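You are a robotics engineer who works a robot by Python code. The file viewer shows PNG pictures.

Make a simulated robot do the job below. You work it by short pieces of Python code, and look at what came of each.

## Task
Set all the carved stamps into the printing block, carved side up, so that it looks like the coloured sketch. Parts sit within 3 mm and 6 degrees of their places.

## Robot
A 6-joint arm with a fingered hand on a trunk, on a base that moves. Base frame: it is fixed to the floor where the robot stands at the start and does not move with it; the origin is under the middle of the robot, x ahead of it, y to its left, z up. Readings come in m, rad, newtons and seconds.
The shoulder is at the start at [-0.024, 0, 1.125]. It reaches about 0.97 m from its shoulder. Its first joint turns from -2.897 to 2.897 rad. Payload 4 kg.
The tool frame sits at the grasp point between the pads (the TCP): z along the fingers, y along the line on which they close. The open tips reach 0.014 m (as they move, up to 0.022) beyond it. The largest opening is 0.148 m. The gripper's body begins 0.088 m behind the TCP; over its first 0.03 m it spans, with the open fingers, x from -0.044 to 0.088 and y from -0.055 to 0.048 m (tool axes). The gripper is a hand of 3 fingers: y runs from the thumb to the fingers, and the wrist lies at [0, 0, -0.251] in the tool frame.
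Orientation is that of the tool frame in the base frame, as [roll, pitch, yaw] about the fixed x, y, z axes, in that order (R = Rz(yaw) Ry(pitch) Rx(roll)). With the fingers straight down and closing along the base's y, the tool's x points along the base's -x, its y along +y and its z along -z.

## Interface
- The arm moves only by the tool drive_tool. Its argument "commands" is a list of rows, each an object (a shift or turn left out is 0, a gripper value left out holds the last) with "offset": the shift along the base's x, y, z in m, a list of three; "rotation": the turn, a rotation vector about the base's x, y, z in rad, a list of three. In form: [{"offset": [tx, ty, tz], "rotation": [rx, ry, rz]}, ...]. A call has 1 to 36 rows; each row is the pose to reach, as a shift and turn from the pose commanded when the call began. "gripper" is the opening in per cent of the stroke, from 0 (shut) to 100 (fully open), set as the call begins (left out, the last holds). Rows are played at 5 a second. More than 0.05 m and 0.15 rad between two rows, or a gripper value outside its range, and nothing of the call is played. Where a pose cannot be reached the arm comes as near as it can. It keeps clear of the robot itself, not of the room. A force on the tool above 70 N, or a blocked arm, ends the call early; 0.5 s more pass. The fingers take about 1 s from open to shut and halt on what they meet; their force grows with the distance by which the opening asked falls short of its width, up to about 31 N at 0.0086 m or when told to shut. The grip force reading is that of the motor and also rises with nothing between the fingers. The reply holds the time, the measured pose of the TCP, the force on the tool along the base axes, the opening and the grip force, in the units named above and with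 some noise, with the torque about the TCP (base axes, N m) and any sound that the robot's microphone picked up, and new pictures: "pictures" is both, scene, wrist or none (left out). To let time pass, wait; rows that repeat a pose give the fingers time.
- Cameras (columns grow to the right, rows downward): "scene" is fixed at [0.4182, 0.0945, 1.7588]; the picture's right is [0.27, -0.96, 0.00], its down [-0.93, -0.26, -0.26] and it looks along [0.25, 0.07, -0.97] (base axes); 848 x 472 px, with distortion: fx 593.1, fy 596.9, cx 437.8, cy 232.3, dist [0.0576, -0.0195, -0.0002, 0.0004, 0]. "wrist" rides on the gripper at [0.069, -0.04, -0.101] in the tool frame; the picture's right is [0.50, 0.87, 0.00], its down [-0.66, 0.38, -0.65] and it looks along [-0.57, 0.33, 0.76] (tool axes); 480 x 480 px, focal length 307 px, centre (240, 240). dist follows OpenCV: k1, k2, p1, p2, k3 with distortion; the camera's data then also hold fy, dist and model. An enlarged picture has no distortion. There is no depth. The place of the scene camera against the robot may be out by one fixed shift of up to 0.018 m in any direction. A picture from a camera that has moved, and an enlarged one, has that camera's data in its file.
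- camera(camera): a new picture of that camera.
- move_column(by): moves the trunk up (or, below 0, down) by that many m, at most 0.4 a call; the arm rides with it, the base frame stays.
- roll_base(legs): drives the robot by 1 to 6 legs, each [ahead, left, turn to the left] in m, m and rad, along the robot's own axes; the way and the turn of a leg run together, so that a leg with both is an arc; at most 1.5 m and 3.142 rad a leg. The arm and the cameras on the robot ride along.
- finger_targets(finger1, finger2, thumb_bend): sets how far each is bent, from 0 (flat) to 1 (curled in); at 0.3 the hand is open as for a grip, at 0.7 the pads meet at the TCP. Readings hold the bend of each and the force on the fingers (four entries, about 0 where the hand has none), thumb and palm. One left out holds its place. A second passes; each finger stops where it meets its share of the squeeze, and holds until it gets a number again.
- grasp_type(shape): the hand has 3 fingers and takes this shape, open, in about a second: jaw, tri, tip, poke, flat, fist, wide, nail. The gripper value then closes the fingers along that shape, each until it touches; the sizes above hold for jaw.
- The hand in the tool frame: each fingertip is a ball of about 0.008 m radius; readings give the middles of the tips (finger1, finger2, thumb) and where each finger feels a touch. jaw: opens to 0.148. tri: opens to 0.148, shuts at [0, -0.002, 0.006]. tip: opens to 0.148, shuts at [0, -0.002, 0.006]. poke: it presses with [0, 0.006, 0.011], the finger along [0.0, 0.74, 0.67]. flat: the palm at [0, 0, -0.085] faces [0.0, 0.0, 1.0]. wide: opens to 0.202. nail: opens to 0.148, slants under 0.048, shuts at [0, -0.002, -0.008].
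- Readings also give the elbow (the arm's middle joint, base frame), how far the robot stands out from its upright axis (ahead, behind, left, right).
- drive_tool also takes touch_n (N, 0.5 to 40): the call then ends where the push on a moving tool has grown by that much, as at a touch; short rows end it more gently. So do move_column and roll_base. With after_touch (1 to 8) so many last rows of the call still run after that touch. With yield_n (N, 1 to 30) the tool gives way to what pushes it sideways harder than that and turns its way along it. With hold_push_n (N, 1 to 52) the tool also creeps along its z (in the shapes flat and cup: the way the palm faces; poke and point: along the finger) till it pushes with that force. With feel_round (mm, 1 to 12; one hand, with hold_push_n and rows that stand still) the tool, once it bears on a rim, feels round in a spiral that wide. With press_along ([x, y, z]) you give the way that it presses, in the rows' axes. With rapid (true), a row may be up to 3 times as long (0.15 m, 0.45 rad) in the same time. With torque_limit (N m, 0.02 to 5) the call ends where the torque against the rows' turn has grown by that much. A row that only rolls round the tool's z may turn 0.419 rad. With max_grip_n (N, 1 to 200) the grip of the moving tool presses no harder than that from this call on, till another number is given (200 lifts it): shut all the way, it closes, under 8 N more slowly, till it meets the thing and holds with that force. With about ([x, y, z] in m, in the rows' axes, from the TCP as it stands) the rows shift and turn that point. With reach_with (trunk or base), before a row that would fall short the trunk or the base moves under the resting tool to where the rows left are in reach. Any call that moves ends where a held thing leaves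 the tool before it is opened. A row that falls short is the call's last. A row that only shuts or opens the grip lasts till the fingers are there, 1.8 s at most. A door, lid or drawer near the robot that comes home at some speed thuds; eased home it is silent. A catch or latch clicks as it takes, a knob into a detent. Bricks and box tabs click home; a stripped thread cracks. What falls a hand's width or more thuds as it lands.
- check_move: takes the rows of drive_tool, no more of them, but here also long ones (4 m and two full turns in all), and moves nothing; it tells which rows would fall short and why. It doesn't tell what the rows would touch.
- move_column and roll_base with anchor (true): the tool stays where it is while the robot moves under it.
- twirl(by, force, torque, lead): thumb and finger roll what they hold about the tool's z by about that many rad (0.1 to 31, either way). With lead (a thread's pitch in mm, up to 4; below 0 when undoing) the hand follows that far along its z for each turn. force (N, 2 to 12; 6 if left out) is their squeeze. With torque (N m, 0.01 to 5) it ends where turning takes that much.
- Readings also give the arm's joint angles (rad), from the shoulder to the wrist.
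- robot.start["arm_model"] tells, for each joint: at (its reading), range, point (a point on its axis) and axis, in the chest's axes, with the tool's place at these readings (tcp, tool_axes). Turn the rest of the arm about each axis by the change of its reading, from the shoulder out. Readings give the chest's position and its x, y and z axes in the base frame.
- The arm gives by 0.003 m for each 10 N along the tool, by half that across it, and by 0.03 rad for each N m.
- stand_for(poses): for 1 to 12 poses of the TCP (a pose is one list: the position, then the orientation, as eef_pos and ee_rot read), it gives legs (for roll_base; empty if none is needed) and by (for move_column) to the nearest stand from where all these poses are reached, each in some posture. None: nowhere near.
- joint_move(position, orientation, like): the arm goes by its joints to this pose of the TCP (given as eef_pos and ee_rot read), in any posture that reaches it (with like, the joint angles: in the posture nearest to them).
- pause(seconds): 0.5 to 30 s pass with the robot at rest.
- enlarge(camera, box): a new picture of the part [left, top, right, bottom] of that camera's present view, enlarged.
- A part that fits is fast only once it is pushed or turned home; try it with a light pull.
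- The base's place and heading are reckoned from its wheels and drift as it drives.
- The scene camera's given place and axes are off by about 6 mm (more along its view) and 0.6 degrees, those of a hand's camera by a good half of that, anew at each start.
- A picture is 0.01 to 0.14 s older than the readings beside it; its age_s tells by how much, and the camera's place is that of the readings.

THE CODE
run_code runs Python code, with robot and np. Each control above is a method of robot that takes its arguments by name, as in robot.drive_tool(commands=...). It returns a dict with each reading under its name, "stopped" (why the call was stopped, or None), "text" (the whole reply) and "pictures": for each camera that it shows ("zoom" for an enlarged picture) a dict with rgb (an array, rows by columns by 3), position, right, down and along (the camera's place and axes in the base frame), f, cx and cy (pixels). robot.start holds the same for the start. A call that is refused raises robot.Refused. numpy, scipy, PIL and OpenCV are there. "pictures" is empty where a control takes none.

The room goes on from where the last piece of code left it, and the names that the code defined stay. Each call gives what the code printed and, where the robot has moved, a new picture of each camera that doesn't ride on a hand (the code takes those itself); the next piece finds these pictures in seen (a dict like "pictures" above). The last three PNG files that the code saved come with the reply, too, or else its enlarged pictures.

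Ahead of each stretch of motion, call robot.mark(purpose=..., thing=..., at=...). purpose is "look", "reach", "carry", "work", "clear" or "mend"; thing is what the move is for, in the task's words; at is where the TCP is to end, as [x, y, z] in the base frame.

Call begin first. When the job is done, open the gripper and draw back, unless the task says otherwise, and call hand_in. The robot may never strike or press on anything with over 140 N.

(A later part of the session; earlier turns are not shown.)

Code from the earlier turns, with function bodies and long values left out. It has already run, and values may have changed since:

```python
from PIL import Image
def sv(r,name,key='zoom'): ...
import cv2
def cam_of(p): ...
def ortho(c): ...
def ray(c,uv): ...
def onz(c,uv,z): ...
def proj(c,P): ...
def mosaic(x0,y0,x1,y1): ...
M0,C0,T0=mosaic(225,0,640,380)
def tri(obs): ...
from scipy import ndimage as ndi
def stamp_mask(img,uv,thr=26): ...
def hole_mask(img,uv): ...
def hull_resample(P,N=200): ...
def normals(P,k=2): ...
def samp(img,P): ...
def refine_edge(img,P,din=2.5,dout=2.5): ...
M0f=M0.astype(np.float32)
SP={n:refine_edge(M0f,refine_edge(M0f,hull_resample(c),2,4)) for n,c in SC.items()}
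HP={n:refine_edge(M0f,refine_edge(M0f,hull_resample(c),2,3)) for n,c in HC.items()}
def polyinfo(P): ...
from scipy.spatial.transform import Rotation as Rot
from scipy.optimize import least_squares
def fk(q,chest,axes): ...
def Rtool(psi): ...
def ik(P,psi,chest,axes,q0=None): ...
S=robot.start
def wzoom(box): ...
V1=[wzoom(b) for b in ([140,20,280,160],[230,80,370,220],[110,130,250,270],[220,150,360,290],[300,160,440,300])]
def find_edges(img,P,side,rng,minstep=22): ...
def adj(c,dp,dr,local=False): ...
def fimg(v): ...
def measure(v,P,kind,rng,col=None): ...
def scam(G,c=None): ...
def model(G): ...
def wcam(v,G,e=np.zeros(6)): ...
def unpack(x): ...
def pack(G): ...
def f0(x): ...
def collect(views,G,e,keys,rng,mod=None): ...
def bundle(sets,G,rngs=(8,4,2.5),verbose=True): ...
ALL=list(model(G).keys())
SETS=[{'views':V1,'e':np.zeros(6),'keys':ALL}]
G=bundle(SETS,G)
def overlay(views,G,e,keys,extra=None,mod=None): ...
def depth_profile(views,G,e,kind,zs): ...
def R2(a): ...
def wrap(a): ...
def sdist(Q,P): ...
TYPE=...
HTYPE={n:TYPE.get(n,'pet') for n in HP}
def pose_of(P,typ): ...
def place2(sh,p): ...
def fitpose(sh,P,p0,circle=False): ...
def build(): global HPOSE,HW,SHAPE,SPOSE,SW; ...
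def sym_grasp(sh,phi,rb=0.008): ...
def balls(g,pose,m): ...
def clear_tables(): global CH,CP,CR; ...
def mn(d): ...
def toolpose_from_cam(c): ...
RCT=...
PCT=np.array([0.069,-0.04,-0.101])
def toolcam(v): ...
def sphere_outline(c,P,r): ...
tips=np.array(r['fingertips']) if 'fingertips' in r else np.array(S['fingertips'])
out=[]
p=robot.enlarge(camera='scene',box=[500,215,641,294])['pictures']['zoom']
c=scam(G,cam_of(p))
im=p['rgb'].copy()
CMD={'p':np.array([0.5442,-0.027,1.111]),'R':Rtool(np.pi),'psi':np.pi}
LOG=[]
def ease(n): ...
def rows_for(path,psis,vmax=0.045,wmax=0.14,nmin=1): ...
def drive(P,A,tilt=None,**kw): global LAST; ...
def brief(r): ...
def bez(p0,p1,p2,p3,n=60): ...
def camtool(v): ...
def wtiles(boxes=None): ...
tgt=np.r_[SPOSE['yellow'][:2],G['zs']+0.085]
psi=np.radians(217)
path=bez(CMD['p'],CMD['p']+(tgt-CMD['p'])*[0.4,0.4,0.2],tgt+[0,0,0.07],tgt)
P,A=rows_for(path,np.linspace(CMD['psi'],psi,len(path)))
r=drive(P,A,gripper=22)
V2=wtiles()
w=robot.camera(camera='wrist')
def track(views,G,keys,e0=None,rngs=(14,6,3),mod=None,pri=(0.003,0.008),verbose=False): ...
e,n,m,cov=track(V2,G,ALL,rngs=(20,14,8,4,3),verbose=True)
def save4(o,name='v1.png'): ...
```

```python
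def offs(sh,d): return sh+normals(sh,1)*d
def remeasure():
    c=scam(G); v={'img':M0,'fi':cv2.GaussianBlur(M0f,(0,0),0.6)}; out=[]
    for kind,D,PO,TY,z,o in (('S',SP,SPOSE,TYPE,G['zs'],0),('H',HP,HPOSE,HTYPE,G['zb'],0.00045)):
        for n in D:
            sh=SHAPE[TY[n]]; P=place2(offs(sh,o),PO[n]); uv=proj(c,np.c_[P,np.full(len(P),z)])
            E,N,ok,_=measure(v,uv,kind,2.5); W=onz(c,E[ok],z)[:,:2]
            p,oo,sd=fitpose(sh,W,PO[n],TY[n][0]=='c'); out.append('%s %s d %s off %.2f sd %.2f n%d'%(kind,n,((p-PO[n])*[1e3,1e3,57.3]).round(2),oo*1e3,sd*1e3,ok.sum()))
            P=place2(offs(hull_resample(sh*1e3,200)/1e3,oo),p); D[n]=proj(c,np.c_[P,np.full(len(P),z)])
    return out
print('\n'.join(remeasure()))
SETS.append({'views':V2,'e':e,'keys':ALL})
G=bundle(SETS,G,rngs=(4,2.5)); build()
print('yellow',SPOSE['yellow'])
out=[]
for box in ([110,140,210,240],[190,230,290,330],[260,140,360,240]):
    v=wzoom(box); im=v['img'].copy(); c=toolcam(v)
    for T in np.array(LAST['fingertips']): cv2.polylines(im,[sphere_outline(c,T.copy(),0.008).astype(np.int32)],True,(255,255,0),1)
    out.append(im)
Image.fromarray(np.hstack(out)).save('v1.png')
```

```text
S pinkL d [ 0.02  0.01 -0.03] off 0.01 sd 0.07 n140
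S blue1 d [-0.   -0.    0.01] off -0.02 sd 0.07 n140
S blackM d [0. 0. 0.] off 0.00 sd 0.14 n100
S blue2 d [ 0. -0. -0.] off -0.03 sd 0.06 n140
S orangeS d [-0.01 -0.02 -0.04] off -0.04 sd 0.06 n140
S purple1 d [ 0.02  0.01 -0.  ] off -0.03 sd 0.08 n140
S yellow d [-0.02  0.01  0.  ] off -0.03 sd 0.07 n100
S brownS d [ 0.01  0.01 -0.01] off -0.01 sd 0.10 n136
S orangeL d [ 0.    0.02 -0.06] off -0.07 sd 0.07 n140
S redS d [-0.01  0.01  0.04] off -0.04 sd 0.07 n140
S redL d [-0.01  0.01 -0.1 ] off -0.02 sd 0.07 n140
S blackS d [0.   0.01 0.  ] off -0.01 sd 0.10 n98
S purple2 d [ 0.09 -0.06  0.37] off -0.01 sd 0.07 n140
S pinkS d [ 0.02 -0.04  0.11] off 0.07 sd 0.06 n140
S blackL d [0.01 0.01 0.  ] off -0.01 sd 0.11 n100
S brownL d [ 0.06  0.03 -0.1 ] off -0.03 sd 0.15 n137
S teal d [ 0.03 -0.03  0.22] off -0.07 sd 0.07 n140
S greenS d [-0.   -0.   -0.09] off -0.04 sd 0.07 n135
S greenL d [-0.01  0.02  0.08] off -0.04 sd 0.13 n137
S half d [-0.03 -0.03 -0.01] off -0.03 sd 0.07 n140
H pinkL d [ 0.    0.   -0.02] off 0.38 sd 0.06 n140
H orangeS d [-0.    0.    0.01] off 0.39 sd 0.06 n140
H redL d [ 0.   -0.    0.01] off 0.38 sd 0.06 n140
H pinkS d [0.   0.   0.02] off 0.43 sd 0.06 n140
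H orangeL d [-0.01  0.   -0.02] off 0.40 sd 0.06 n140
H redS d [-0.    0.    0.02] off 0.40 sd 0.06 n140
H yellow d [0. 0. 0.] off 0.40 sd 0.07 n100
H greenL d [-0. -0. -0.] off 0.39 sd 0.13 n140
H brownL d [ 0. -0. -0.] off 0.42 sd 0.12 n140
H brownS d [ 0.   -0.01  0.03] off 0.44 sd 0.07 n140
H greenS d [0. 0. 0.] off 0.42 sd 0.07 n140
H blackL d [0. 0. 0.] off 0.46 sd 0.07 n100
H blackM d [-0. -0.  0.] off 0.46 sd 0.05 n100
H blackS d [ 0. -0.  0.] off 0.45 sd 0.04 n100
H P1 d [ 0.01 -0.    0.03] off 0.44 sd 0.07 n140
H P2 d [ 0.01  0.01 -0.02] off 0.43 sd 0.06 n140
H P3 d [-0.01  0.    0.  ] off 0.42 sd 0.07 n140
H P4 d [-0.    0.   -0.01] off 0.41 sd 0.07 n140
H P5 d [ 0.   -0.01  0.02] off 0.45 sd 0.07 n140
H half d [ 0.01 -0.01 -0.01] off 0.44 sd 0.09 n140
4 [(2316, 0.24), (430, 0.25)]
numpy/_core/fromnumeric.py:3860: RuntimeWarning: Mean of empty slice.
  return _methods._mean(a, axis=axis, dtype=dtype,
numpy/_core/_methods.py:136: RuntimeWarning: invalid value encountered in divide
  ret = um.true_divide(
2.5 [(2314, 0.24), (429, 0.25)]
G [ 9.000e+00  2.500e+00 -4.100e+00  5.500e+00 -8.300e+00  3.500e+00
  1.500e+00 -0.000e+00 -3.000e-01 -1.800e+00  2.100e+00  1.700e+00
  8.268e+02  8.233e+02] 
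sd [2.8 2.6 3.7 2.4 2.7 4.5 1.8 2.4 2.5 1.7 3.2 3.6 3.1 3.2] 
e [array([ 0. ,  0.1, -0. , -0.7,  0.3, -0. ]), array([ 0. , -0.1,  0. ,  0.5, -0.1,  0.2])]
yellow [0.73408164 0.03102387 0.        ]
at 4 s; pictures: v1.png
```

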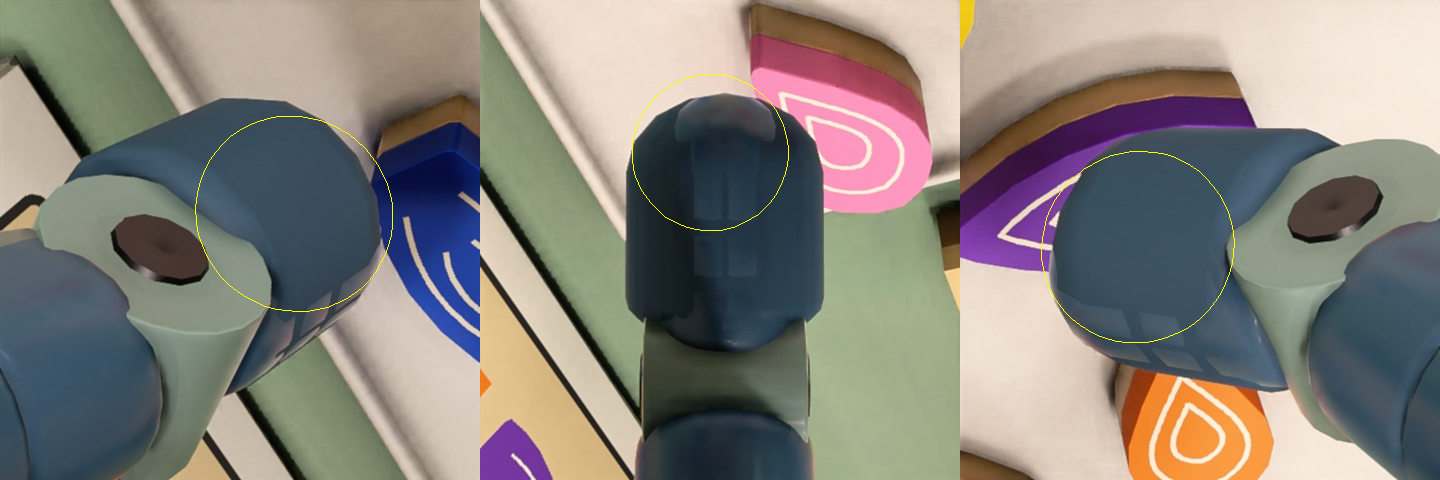

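```python
cw=toolcam(cam_of(w['pictures']['wrist']))
def onplane(c,uv,n,d):
    v=ray(c,uv)[0]; t=(d-c['position']@n)/(v@n); return c['position']+t*v
u1=np.array([np.cos(np.pi/6),np.sin(np.pi/6),0]); n1=np.array([0.5,-0.866,0])
for lab,uv in [('open dist',(17,139)),('open mid',(5,222)),('dist',(143,191)),('mid',(42,222))]:
    P=onplane(cw,uv,np.array([1,0,0.]),0.009); print('thumb',lab,(np.array([-P[1],P[2]])*1e3).round(1))
for lab,uv in [('open dist',(463,140)),('dist',(338,183)),('mid',(411,228))]:
    P=onplane(cw,uv,n1,0.009); print('f1',lab,(np.array([P@u1,P[2]])*1e3).round(1))
print(LAST.keys())
print(robot.check_move(commands=[{'offset':[0,0,-0.01]}])['text'])
```

```text
thumb open dist [ 75.8 -19.3]
thumb open mid [ 63.6 -48.6]
thumb dist [ 40.7 -17.6]
thumb mid [ 57.9 -44.9]
f1 open dist [ 75.5 -19.5]
f1 dist [ 41.7 -13.5]
f1 mid [ 52.2 -43.5]
dict_keys(['stopped', 'text', 'time_s', 'eef_pos', 'ee_rot', 'contact_force', 'torque', 'width', 'finger_force', 'shape', 'bend', 'finger forces', 'fingertips', 'joint angles', 'elbow', "joints allow a turn about the tool's z of", 'trunk travel left (down, up)', 'robot x, y, heading', 'stands out', 'chest position', 'chest axes', 'pictures'])
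every row is in reach
fingertips at the last pose, as now bent (base frame): [[0.711, 0.026, 0.892], [0.746, 0.053, 0.892], [0.754, 0.005, 0.892]]
at 4 s; pictures: scene
```

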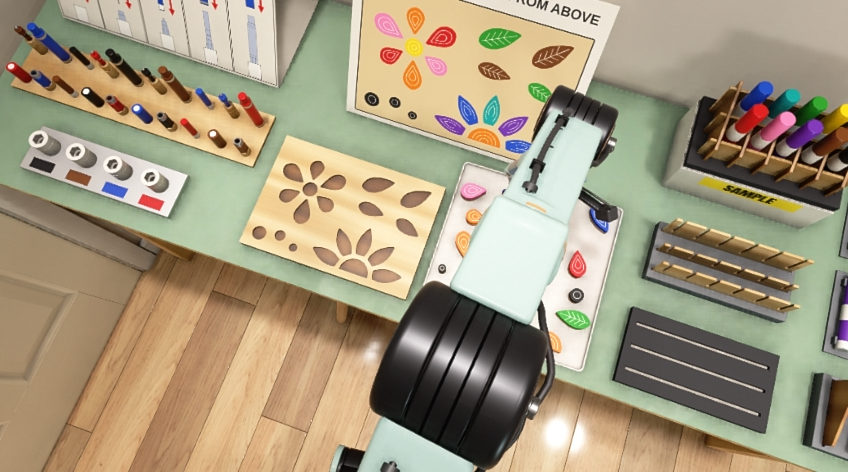

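```python
PRI=np.r_[[0.012]*3,[0.01]*3,0.0004,0.0012,0.0015,0.004,0.002,0.003]
G=bundle(SETS,G,rngs=(2.5,)); build(); clear_tables()
def vispose(v,e):
    p,Rt=camtool(wcam(v,G,e)); return p,Rt
def realtool(v,e):
    """tool pose in the model frame: tracked camera minus the mount error"""
    c=wcam(v,G,e); c0=adj(c,-G['mt'][:3],-G['mt'][3:],local=True); return camtool(c0)
p,Rt=realtool(V2[0],SETS[1]['e']); print(p,Rt.round(4),'cmd',CMD['p'],'yellow',SPOSE['yellow'],G['zs'])
SS=np.array([0,4,8,12,16,22])*1e-3; RS=np.array([8,8.8,9.5,10,10,10.5])*1e-3
def finger_clear(tips_w,cen,obst,slant=(38,38,25)):
    """tips_w: 3 ball centres (world); obst: list of (name,polygon,ztop)"""
    res=[]
    for T,sl in zip(tips_w,slant):
        u=T[:2]-cen[:2]; u/=np.linalg.norm(u); a=np.r_[u*np.sin(np.radians(sl)),np.cos(np.radians(sl))]
        Q=T+np.outer(SS,a); best=(99,None)
        for n,Pg,zt in obst:
            if np.linalg.norm(Pg.mean(0)-T[:2])>0.07: continue
            d=np.hypot(np.maximum(sdist(Q[:,:2],Pg)[0],0),np.maximum(Q[:,2]-zt,0))-RS
            if d.min()*1e3<best[0]: best=(round(float(d.min()*1e3),1),n)
        res.append(best)
    return res
INTRAY=set(SP); PLACED={}
def tray_obst(skip): return [(o,place2(SHAPE[TYPE[o]],SPOSE[o]),G['zs']) for o in INTRAY if o!=skip]
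for psi in (207,212,217,222,227):
    for tips in (np.array(LAST['fingertips']),np.array([[.0204,.0118,.006],[-.0204,.0118,.006],[0,-.028,.006]])):
        Rw=Rtool(np.radians(psi)); T=np.r_[SPOSE['yellow'][:2],G['zs']+0.002]-Rw@[0,-0.0025,0]
        print(psi,finger_clear(T+tips@Rw.T,T,tray_obst('yellow')))
```

```text
2.5 [(2314, 0.25), (429, 0.25)]
G [ 8.800e+00  1.100e+00 -3.200e+00  6.200e+00 -9.300e+00  4.100e+00
  1.000e-01 -2.000e-01 -3.000e-01 -1.900e+00  1.400e+00  1.000e+00
  8.262e+02  8.226e+02] 
sd [2.5 2.  2.4 2.3 2.5 2.3 0.4 1.1 1.3 1.6 1.6 2.1 1.6 1.6] 
e [array([ 0.1,  0.2, -0. , -1.2,  1.2,  0.2]), array([ 0. , -0.3, -0. ,  0.7,  0.3,  0.2])]
[0.73855363 0.03075329 0.90958092] [[-7.982e-01 -6.024e-01 -2.000e-04]
 [-6.024e-01  7.982e-01  7.000e-04]
 [-2.000e-04  7.000e-04 -1.000e+00]] cmd [0.73675097 0.0300612  0.908043  ] yellow [0.73540354 0.03029358 0.        ] 0.8261982960990374
207 [(9.7, 'redS'), (-0.0, 'blue1'), (-2.0, 'brownS')]
207 [(11.2, 'redS'), (2.9, 'blue1'), (0.0, 'brownS')]
212 [(7.3, 'redS'), (2.5, 'blue1'), (0.5, 'brownS')]
212 [(9.1, 'redS'), (2.1, 'purple1'), (2.2, 'brownS')]
217 [(5.4, 'redS'), (-0.2, 'purple1'), (3.2, 'brownS')]
217 [(7.5, 'redS'), (-0.2, 'purple1'), (4.5, 'brownS')]
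222 [(4.2, 'redS'), (-2.8, 'purple1'), (6.0, 'brownS')]
222 [(6.6, 'redS'), (-2.0, 'purple1'), (6.9, 'brownS')]
227 [(3.7, 'redS'), (-5.0, 'purple1'), (8.8, 'brownS')]
227 [(6.1, 'redS'), (-3.2, 'purple1'), (9.4, 'brownS')]
at 4 s; pictures: none, as the robot has not moved
```

```python
DELTA=p-CMD['p']
psi=np.radians(213); Rw=Rtool(psi)
T=np.r_[SPOSE['yellow'][:2],G['zs']+0.020]-Rw@[0,-0.0025,0]
path=bez(CMD['p'],CMD['p']-[0,0,0.02],T-DELTA+[0,0,0.02],T-DELTA)
P,A=rows_for(path,np.linspace(CMD['psi'],psi,len(path)),vmax=0.025)
r=drive(P,A,gripper=18); brief(r)
V3=wtiles(([40,20,240,220],[240,20,440,220],[140,130,340,330]))
e,n,m,cov=track(V3,G,ALL,rngs=(14,8,4,3),verbose=True)
p,Rt=realtool(V3[0],e); print('vis',p.round(4),'camdata',camtool(V3[0])[0].round(4),'vis-cmd',(p-CMD['p']).round(4),'want',T.round(4))
SETS.append({'views':V3,'e':e,'keys':ALL})
w=robot.camera(camera='wrist'); sv(w,'w1.png','wrist')
save4(overlay(V3,G,e,ALL))
```

```text
stop: None | cmd [0.7322 0.0317 0.8447] 213.0 | eef [0.7325, 0.0316, 0.8454] [3.137, -0.002, -2.564] F [-0.7, 0.6, 0.9] w 0.0275 grip 0.1 [0.1, 0.1, 0.1, 0.1, 0.0, 0.2] bend [0.63, 0.63, 0.63] tips [[0.0177, 0.0112, 0.0056], [-0.0185, 0.0099, 0.0062], [0.0004, -0.0208, 0.0055]] t 5.5
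14 243 0.34 [ 0.55  1.03 -1.53 -0.02 -0.46  1.2 ]
8 256 0.33 [ 0.55  1.06 -1.61  0.19 -0.37  1.08]
4 246 0.3 [ 0.62  1.05 -1.61  0.14 -0.89  1.15]
3 245 0.28 [ 0.61  1.04 -1.61  0.1  -0.86  1.23]
vis [0.7318 0.0321 0.8478] camdata [0.7324 0.0322 0.8459] vis-cmd [-0.0004  0.0004  0.0031] want [0.734  0.0324 0.8462]
at 6 s; pictures: scene, w1.png, v1.png
```

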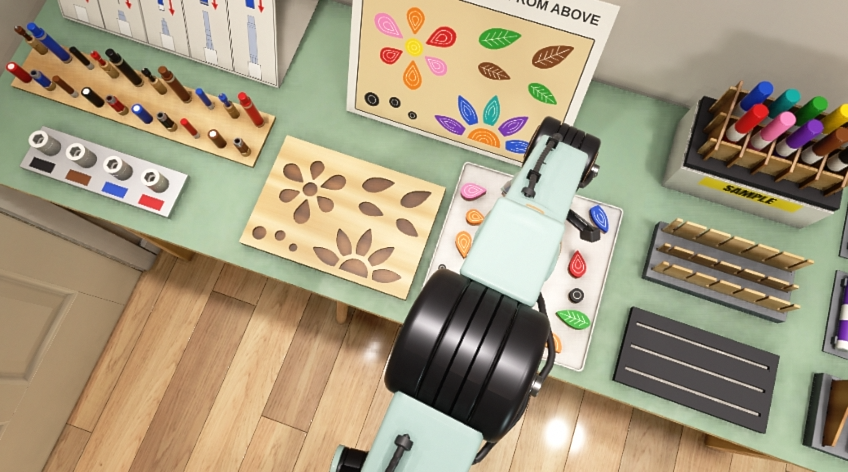

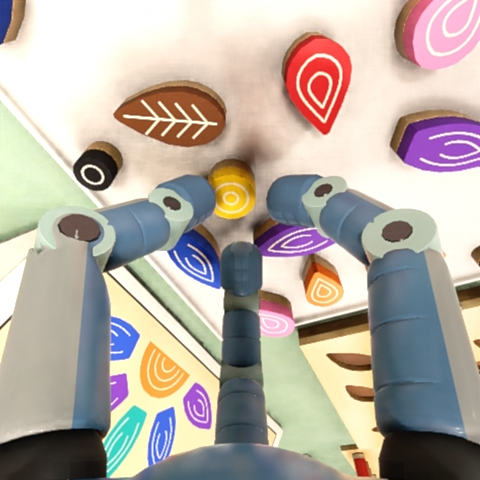

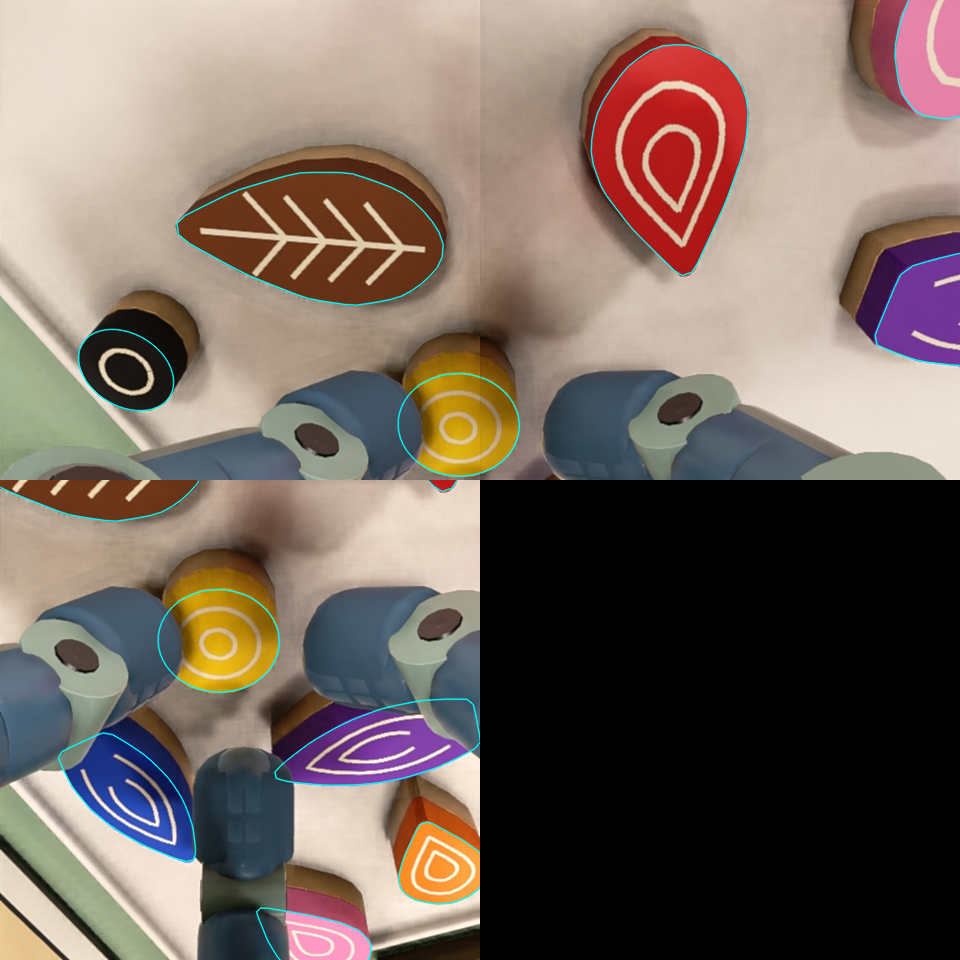

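```python
T=np.r_[SPOSE['yellow'][:2],G['zs']+0.0025]; d=T-p; print(d)
P=CMD['p']+np.array([d*[0.7,0.7,0.08],d*[1,1,0.3],d*[1,1,0.65],d]); A=[CMD['psi']]*4
r=drive(P,A,gripper=21.5,touch_n=4); brief(r)
V4=wtiles(([40,20,240,220],[240,20,440,220],[160,150,320,310]))
e,n,m,cov=track(V4,G,ALL,rngs=(14,8,4,3),verbose=True)
p,Rt=realtool(V4[0],e); print('vis',p.round(4),'camdata',camtool(V4[0])[0].round(4),'vis-cmd',(p-CMD['p']).round(4),'want',T.round(4))
SETS.append({'views':V4,'e':e,'keys':ALL})
save4(overlay(V4,G,e,ALL))
```

```text
[ 0.00356605 -0.00185354 -0.01909561]
stop: None | cmd [0.7358 0.0298 0.8256] 213.0 | eef [0.735, 0.0298, 0.8244] [3.138, -0.002, -2.562] F [-0.4, 0.9, 0.6] w 0.0329 grip 0.0 [0.0, 0.1, 0.0, 0.0, 0.1, 0.0] bend [0.62, 0.62, 0.61] tips [[0.0208, 0.0126, 0.0048], [-0.0213, 0.0119, 0.0057], [0.0001, -0.0241, 0.0061]] t 7.0
14 110 0.58 [ 0.31  1.43 -2.63 -0.32  1.87 -2.58]
8 130 0.61 [ 0.51  1.55 -2.79  0.08 -0.67 -2.29]
4 99 0.58 [ 0.32  1.38 -2.77 -1.46  1.   -1.26]
3 98 0.56 [ 0.36  1.33 -2.75 -1.94  0.63 -1.05]
vis [0.7345 0.0312 0.8285] camdata [0.7351 0.0315 0.8254] vis-cmd [-0.0013  0.0013  0.0029] want [0.7354 0.0303 0.8287]
at 7 s; pictures: scene, v1.png
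```

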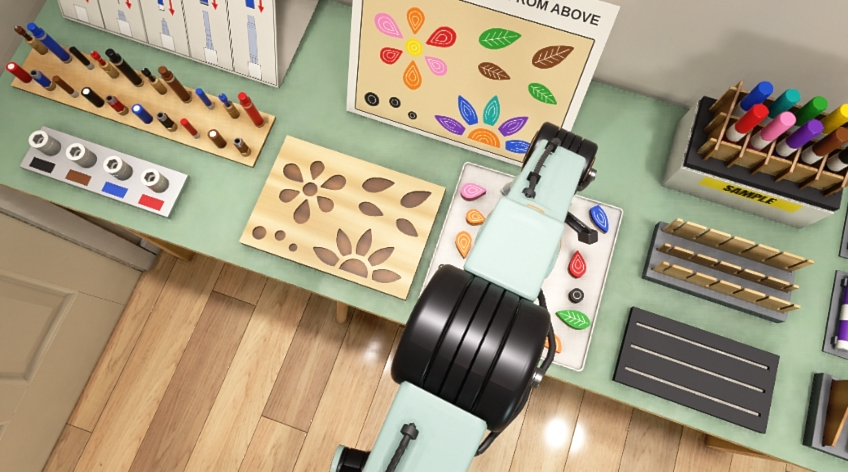

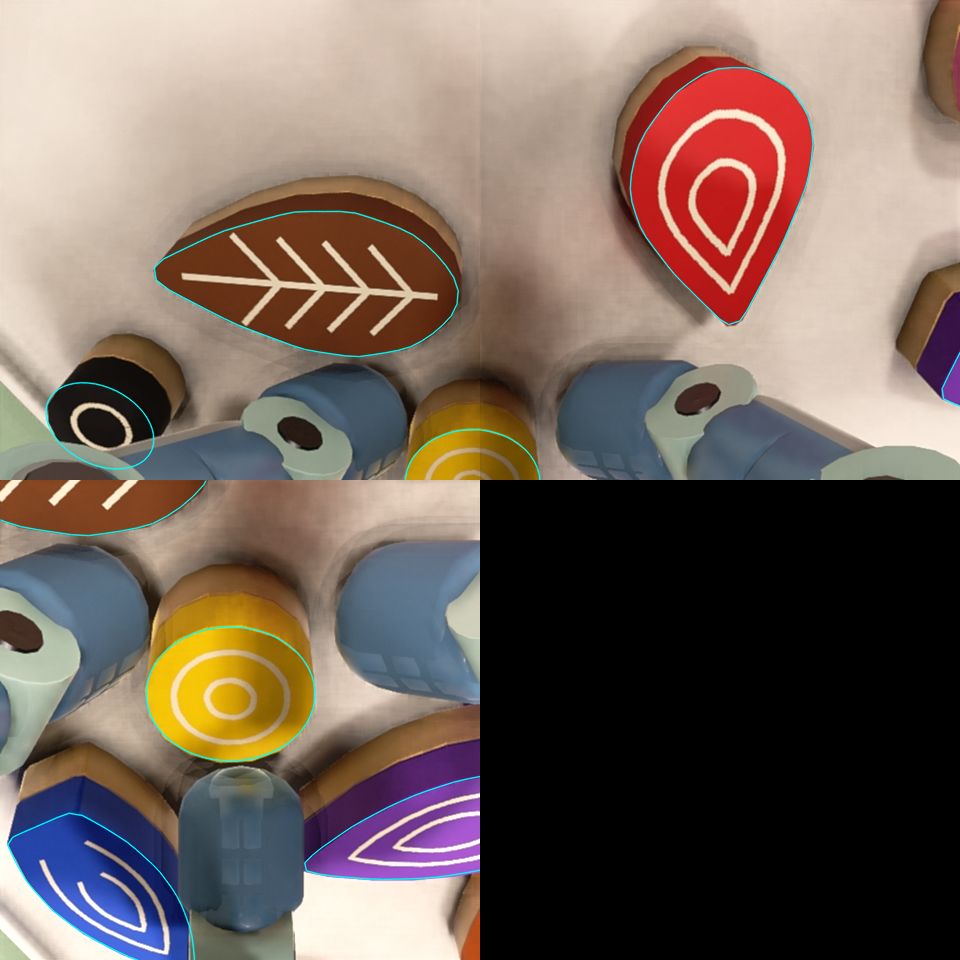

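```python
r=drive([CMD['p']],[CMD['psi']],gripper=0,max_grip_n=8); print(r['text'])
V5=wtiles(([40,20,240,220],[240,20,440,220],[180,160,300,280]))
save4([v['img'] for v in V5])
```

```text
time_s: 8.2
eef_pos: [0.7351, 0.0296, 0.8244]
ee_rot: [3.138, -0.002, -2.562]
contact_force: [0.9, 0.4, 0.2]
mean force: [-0.34, 0.09, 0.12]
torque: [0.0, -0.01, -0.01]
width: 0.0219
finger_force: 8.2
shape: jaw
bend: [0.65, 0.65, 0.64]
finger forces: [6.7, 6.6, 0.0, 0.0, 6.6, 0.0]
fingertips: [[0.0153, 0.0094, 0.0051], [-0.0158, 0.0094, 0.0049], [0.0001, -0.0182, 0.005]]
touch: [[0.0107, 0.006, 0.0053], [-0.0105, 0.0059, 0.005], [-0.0001, -0.012, 0.0048]]
joint angles: [0.176, 0.883, 0.0, 1.333, 0.033, 0.798, -2.347]
elbow: [0.4665, 0.0852, 1.29]
joints allow a turn about the tool's z of: [5.236, -0.524]
trunk travel left (down, up): [-0.275, 0.042]
robot x, y, heading: [0.1595, 0.1365, 0.001]
stands out: [0.63, 0.278, 0.347, 0.26]
chest position: [0.1038, 0.1357, 1.1295]
chest axes: [[0.9912, -0.0001, -0.1322], [0.0001, 1.0, 0.0], [0.1322, 0.0, 0.9912]]
at 8 s; pictures: scene, v1.png
```

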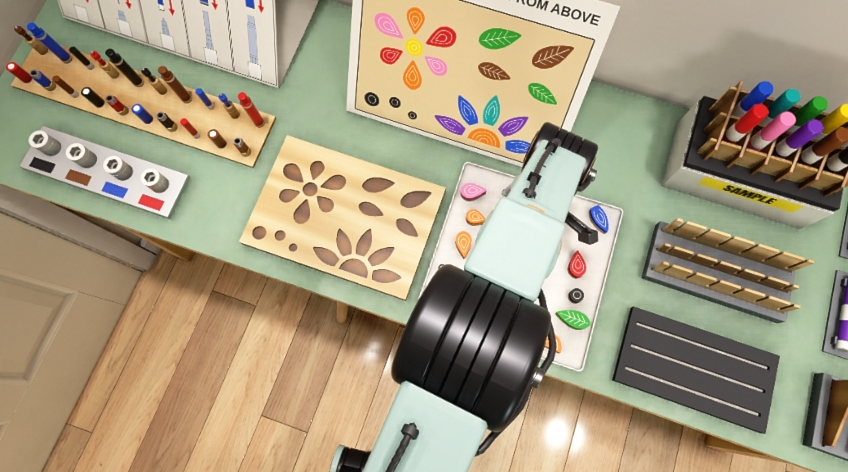

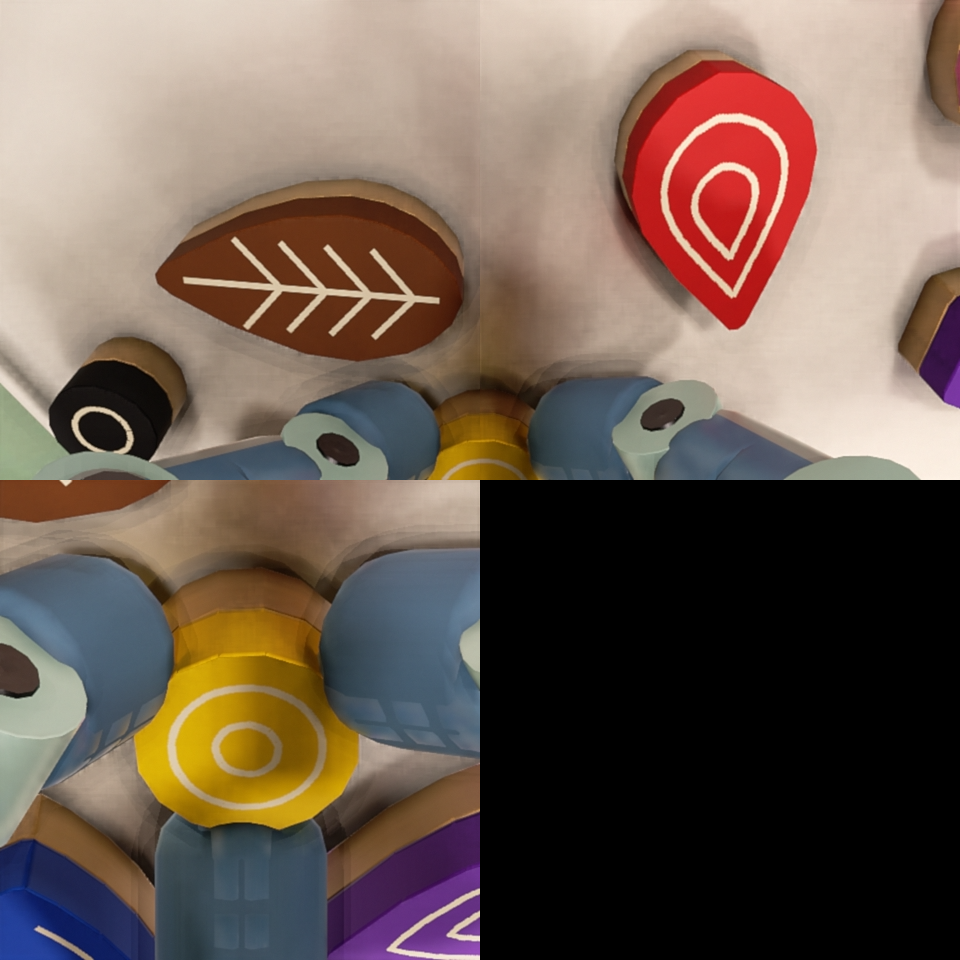

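```python
keys=[k_ for k_ in ALL if k_!=('S','yellow')]
e,n,m,cov=track(V5,G,keys,e0=SETS[-1]['e'],rngs=(8,4,3),verbose=True)
p,Rt=realtool(V5[0],e); print('vis',p.round(4),'camdata',camtool(V5[0])[0].round(4),'eef',LAST['eef_pos'],'cmd',CMD['p'].round(4))
for V in (V1,V2,V3,V4,V5): print(V[0]['position'],V[0]['age_s'],Rot.from_matrix(camtool(V[0])[1]).as_euler('xyz').round(4))
x=wzoom([180,160,300,280]); print(x['position'],x['age_s'],np.abs(x['img'].astype(int)-V5[2]['img']).mean())
```

```text
8 112 0.59 [ 0.44  1.09 -2.51  0.87 -1.22 -1.51]
4 113 0.55 [ 0.52  1.1  -2.48  1.09 -1.8  -1.57]
3 112 0.51 [ 0.51  1.13 -2.48  1.37 -1.76 -1.37]
vis [0.7346 0.0306 0.8279] camdata [0.7353 0.0313 0.8254] eef [0.7351, 0.0296, 0.8244] cmd [0.7358 0.0298 0.8256]
[ 0.4756 -0.0664  1.211 ] 0.103 [-3.1393e+00 -4.0000e-04  3.1412e+00]
[ 0.7077 -0.0426  1.0107] 0.09 [ 3.1409e+00  1.0000e-03 -2.4951e+00]
[ 0.6968 -0.0392  0.9469] 0.09 [ 3.1394e+00 -1.3000e-03 -2.5621e+00]
[ 0.6997 -0.0399  0.9264] 0.097 [ 3.1373e+00 -3.1000e-03 -2.5634e+00]
[ 0.6998 -0.0401  0.9264] 0.098 [ 3.1376e+00 -2.7000e-03 -2.5636e+00]
[ 0.6998 -0.0401  0.9264] 0.098 5.303559027777778
at 8 s; pictures: 109_zoom.png
```

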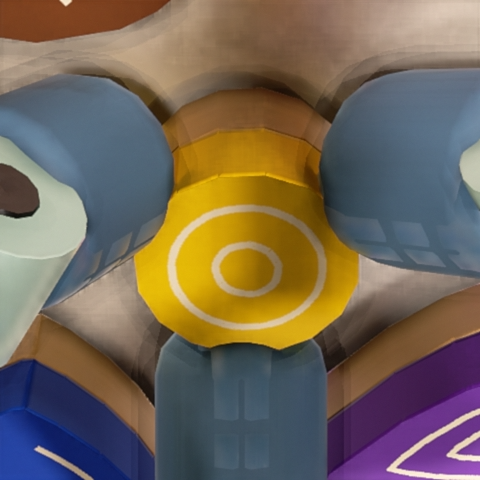

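```python
HS=0.017; HD=0.0058
def make_template(n,img=None,cam=None,pose=None,z=None):
    img=M0f if img is None else img; cam=cam or scam(G); pose=SPOSE[n] if pose is None else pose; z=G['zs'] if z is None else z
    g=np.arange(-320,321)*1e-4; X,Y=np.meshgrid(g,g); L=np.c_[X.ravel(),Y.ravel()]
    uv=proj(cam,np.c_[place2(L,pose),np.full(len(L),z)]).astype(np.float32)
    T=cv2.remap(img,uv[:,0].reshape(X.shape),uv[:,1].reshape(X.shape),cv2.INTER_CUBIC).min(2)
    sg=3.0; D=lambda o: ndi.gaussian_filter(T,sg,order=o)
    Tx,Ty,Txx,Tyy,Txy=D((0,1)),D((1,0)),D((0,2)),D((2,0)),D((1,1))
    tr=(Txx+Tyy)/2; df=np.hypot((Txx-Tyy)/2,Txy); l1=tr-df; l2=tr+df
    an=0.5*np.arctan2(2*Txy,Txx-Tyy)+np.pi/2; nx,ny=np.cos(an),np.sin(an)
    t=-(Tx*nx+Ty*ny)/np.minimum(l1,-1e-6)
    ins=np.zeros(T.shape,np.uint8); cv2.fillPoly(ins,[np.round(offs(SHAPE[TYPE[n]],-0.0012)*1e4+320).astype(np.int32)],1)
    m=(ins>0)&(abs(t)<0.5)&(l1<0); m&=(l1<0.5*np.percentile(l1[m],5))&(abs(l2)<0.12*abs(l1))
    Pt=np.c_[X[m]+t[m]*nx[m]*1e-4,Y[m]+t[m]*ny[m]*1e-4]; Nn=np.c_[nx[m],ny[m]]
    keep=[]; 
    for i in range(len(Pt)):
        if not keep or np.min(np.sum((Pt[keep]-Pt[i])**2,1))>0.0007**2: keep.append(i)
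    return Pt[keep],Nn[keep]
def templates():
    global TPL; TPL={n:make_template(n) for n in SP}
templates(); print({n:len(t[0]) for n,t in TPL.items()})
def ridge(v,P,Tn,rng,wpx):
    img=fimg(v); H,W=img.shape[:2]
    if 'mn' not in v: v['mn']=img.min(2)
    N=np.c_[-Tn[:,1],Tn[:,0]]; N/=np.linalg.norm(N,axis=1)[:,None]
    sg=max(1.2,wpx*0.45); pad=np.ceil(3*sg); ts=np.arange(-rng-pad,rng+pad+.01,0.5)
    Q=P[:,None]+N[:,None]*ts[None,:,None]
    ok=(Q[...,0].min(1)>1)&(Q[...,0].max(1)<W-2)&(Q[...,1].min(1)>1)&(Q[...,1].max(1)<H-2)
    if ok.sum()<4: return None
    val=ndi.map_coordinates(v['mn'],[Q[...,1],Q[...,0]],order=1,mode='nearest')
    resp=-ndi.gaussian_filter1d(val,sg*2,axis=1,order=2,mode='nearest')*(sg*2)**2
    w=np.where(abs(ts)<=rng,1-0.3*(ts/rng)**2,0); j=np.clip((resp*w).argmax(1),1,len(ts)-2); ar=np.arange(len(P))
    a,b,c=resp[ar,j-1],resp[ar,j],resp[ar,j+1]; ok&=(b>6)&(b>=a)&(b>=c)
    t=ts[j]+0.25*(a-c)/np.minimum(a-2*b+c,-1e-9)
    E=P+N*t[:,None]; s1=samp(img,E+N*2.6*sg); s2=samp(img,E-N*2.6*sg); s0=samp(img,E)
    ok&=(np.linalg.norm(s1-s2,axis=1)<0.35*np.linalg.norm(s0-(s1+s2)/2,axis=1))&(s0[:,0]>s0[:,2]-8)
    return E,N,ok
class Obj:
    """a flat outline (and lines) with a pose: R, t of its top face"""
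    def __init__(s,kind,name,R,t):
        s.kind,s.name,s.R,s.t=kind,name,R,np.array(t,float)
        sh=SHAPE[TYPE[name]] if kind=='S' else offs(SHAPE[HTYPE[name]],HOFF[name])
        s.out=np.c_[sh[::2],np.zeros(len(sh[::2]))]
        if kind=='S': p,n=TPL[name]; s.rp=np.c_[p,np.zeros(len(p))]; s.rt=np.c_[-n[:,1],n[:,0],np.zeros(len(p))]
    def W(s,L): return L@s.R.T+s.t
    def moved(s,x):
        o=object.__new__(Obj); o.__dict__.update(s.__dict__); o.R=Rot.from_rotvec(x[3:]).as_matrix()@s.R; o.t=s.t+x[:3]; return o
    def prism(s): return s.W(np.vstack([s.out,s.out-[0,0,HS]]))
    def yaw(s): return np.arctan2(s.R[1,0],s.R[0,0])
def Rz(a): return Rot.from_rotvec([0,0,a]).as_matrix()
def hoffs():
    global HOFF; HOFF={n:float(np.median(sdist(HW[n],place2(SHAPE[HTYPE[n]],HPOSE[n]))[0])) for n in HW}
hoffs()
def trayobj(n): return Obj('S',n,Rz(SPOSE[n][2]),np.r_[SPOSE[n][:2],G['zs']])
def holeobj(n): return Obj('H',n,Rz(HPOSE[n][2]),np.r_[HPOSE[n][:2],G['zb']])
def observe(v,c,o,rng,mask=None):
    """returns list of (local points, measured px, normals, weight)"""
    dep=(o.t-c['position'])@c['along']
    if dep<0.05: return []
    cen=proj(c,o.t)[0]; H,W=v['img'].shape[:2]; rad=0.03*c['f']/dep*1.5
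    if cen[0]<-rad or cen[1]<-rad or cen[0]>W+rad or cen[1]>H+rad: return []
    res=[]; ppm=c['f']/dep*1e-3; rg=max(2.5,rng*ppm)
    def free(E): return np.ones(len(E),bool) if mask is None else mask[np.clip(E[:,1].round().astype(int),0,H-1),np.clip(E[:,0].round().astype(int),0,W-1)]==0
    P=proj(c,o.W(o.out)); col=None
    if o.kind=='S':
        Pr=proj(c,o.W(o.rp)); m=ridge(v,Pr,proj(c,o.W(o.rp+o.rt*1e-4))-Pr,min(rg,max(2.5,1.3*ppm)),0.6*ppm) if rng<1.6 else None
        if m is not None:
            ok=m[2]&free(m[0])
            if ok.sum()>3: res.append((o.rp[ok],m[0][ok],m[1][ok],1.0))
    m=measure(v,P,o.kind,rg)
    if m is not None:
        b=m[3]; ok=m[2]&free(m[0])
        hand=(b[:,2]>b[:,0]+6)&(b[:,1]>b[:,0]+3)&(b[:,2]<2.3*b[:,0]+10)&(b[:,2]<b[:,1]*1.45)
        ok&=~hand
        if o.kind=='H': ok&=(b[:,0]>b[:,1])&(b[:,1]>=b[:,2]-3)
        if ok.sum()>3: res.append((o.out[ok],m[0][ok],m[1][ok],1.0 if o.kind=='H' else 0.6))
    return res
def occl(v,c,objs,grow=3):
    m=np.zeros(v['img'].shape[:2],np.uint8)
    for o in objs:
        if (o.t-c['position'])@c['along']<0.05: continue
        cv2.fillConvexPoly(m,cv2.convexHull(np.clip(proj(c,o.prism()),-3000,3000).astype(np.int32)),1)
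    return cv2.dilate(m,np.ones((2*grow+1,2*grow+1),np.uint8))
def rob(r,sc): r=r/sc; return np.sign(r)*np.sqrt(np.log1p(r*r))*0.35
def trackcam(views,objs,held=None,e0=None,rngs=(2.5,1.2,0.6,0.4),pri=(0.002,0.004),verbose=False):
    e=np.zeros(6) if e0 is None else e0.copy()
    for rng in rngs:
        obs=[]
        for vi,v in enumerate(views):
            c=wcam(v,G,e); hm=[] if held is None else [inworld(held,c)]
            mH=occl(v,c,[o for o in objs if o.kind=='S']+hm); mS=occl(v,c,hm)
            for o in objs:
                for L,E,N,w_ in observe(v,c,o,rng,mH if o.kind=='H' else mS): obs.append((vi,o.W(L),E,N,w_,o))
        def raw(x,wt=True):
            cs=[wcam(v,G,x) for v in views]
            return np.concatenate([np.sum((proj(cs[vi],Pw)-E)*N,1) for vi,Pw,E,N,w_,o in obs])
        wts=np.concatenate([np.full(len(o[1]),o[4]) for o in obs]); sc=max(0.6,rng*1.2)
        s=least_squares(lambda x:np.r_[rob(raw(x),sc)*wts,x/np.r_[[pri[0]]*3,[pri[1]]*3]],e,x_scale=0.001,max_nfev=25); e=s.x; rr=raw(e)
        if verbose: print(' cam',rng,len(rr),np.median(abs(rr)).round(2),(e*1e3).round(2))
    return e,dict(n=len(rr),med=round(float(np.median(abs(rr))),2),cov=np.linalg.inv(s.jac.T@s.jac),obs=obs)
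def incam(o,c): R=ortho(c); return (o,R@o.R,R@(o.t-c['position']))
def inworld(h,c):
    R=ortho(c); o=h[0].moved(np.zeros(6)); o.R=R.T@h[1]; o.t=R.T@h[2]+c['position']; return o
def trackobj(views,cams,o0,sig,rngs=(2.5,1.2,0.6,0.4),verbose=False):
    x=np.zeros(6); sig=np.array(sig,float)
    if TYPE[o0.name][0]=='c': sig[5]=1e-4
    for rng in rngs:
        o=o0.moved(x); obs=[(c,)+ob for v,c in zip(views,cams) for ob in observe(v,c,o,rng)]
        def raw(x):
            o=o0.moved(x); return np.concatenate([np.sum((proj(c,o.W(L))-E)*N,1) for c,L,E,N,w_ in obs])
        wts=np.concatenate([np.full(len(ob[1]),ob[4]) for ob in obs]); sc=max(0.7,rng*1.5)
        s=least_squares(lambda x:np.r_[rob(raw(x),sc)*wts,x/sig],x,x_scale=np.r_[[1e-3]*3,[0.02]*3],max_nfev=25); x=s.x; rr=raw(x)
        if verbose: print(' obj',rng,len(rr),np.median(abs(rr)).round(2),(x[:3]*1e3).round(2),np.degrees(x[3:]).round(2))
    return o0.moved(x),dict(x=x,n=len(rr),med=round(float(np.median(abs(rr))),2),sd=np.sqrt(np.diag(np.linalg.inv(s.jac.T@s.jac))))
def draw(v,c,objs,bottom=()):
    im=v['img'].copy()
    for o in objs:
        if (o.t-c['position'])@c['along']<0.05: continue
        cv2.polylines(im,[(np.clip(proj(c,o.W(o.out)),-3000,3000)*16).astype(np.int32)],True,(0,255,255) if o.kind=='S' else (255,0,255),1,cv2.LINE_AA,4)
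        if o.kind=='S':
            for u in proj(c,o.W(o.rp)):
                if abs(u).max()<3000: cv2.circle(im,tuple((u*16).astype(int)),10,(0,0,0),-1,cv2.LINE_AA,4)
        if o in bottom: cv2.polylines(im,[(proj(c,o.W(o.out-[0,0,HS]))*16).astype(np.int32)],True,(0,255,0),1,cv2.LINE_AA,4)
    return im
objs=[trayobj(n) for n in INTRAY if n!='yellow']+[holeobj(n) for n in HP]
e,inf=trackcam(V5,objs,verbose=True); cams=[wcam(v,G,e) for v in V5]
o,oi=trackobj(V5[2:],cams[2:],trayobj('yellow'),[.003,.003,.003,.05,.05,.1],verbose=True); print(oi)
p,Rt=realtool(V5[0],e); print('vis',p,'stamp top in tool frame',(Rt.T@(o.t-p)*1e3).round(2))
save4([draw(v,c,objs+[o],[o]) for v,c in zip(V5,cams)])
```

```text
{'pinkL': 138, 'blue1': 126, 'blackM': 36, 'blue2': 129, 'orangeS': 116, 'purple1': 128, 'yellow': 93, 'brownS': 131, 'orangeL': 138, 'redS': 115, 'redL': 140, 'blackS': 27, 'purple2': 126, 'pinkS': 117, 'blackL': 46, 'brownL': 160, 'teal': 127, 'greenS': 129, 'greenL': 159, 'half': 142}
 cam 2.5 132 0.72 [ 0.27  0.91 -2.31 -0.14  0.05 -0.37]
 cam 1.2 396 0.21 [ 0.3   0.91 -2.44  0.2  -0.37 -1.66]
 cam 0.6 400 0.19 [ 0.36  0.89 -2.44  0.09 -0.83 -1.93]
 cam 0.4 391 0.17 [ 0.38  0.89 -2.45  0.08 -0.94 -2.02]
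 obj 2.5 11 14.77 [ 0.11 -0.05  0.06] [ 0.01 -0.05 -0.  ]
 obj 1.2 20 1.67 [-0.49  1.38  0.28] [-0.37  0.67  0.  ]
 obj 0.6 30 0.33 [-0.92  1.91  0.34] [-0.21 -0.06  0.  ]
 obj 0.4 84 0.13 [-1.08  1.8   0.63] [ 0.27 -0.08 -0.  ]
{'x': array([-1.07894074e-03,  1.79768544e-03,  6.29374175e-04,  4.79676159e-03,
       -1.46677847e-03, -3.73461987e-09]), 'n': 84, 'med': 0.13, 'sd': array([2.31543258e-04, 4.64765041e-04, 6.55961906e-04, 1.36270916e-02,
       1.38180737e-02, 9.99999758e-05])}
vis [0.73465089 0.03055662 0.82780232] stamp top in tool frame [-0.57  1.46  0.98]
at 8 s; pictures: v1.png
```

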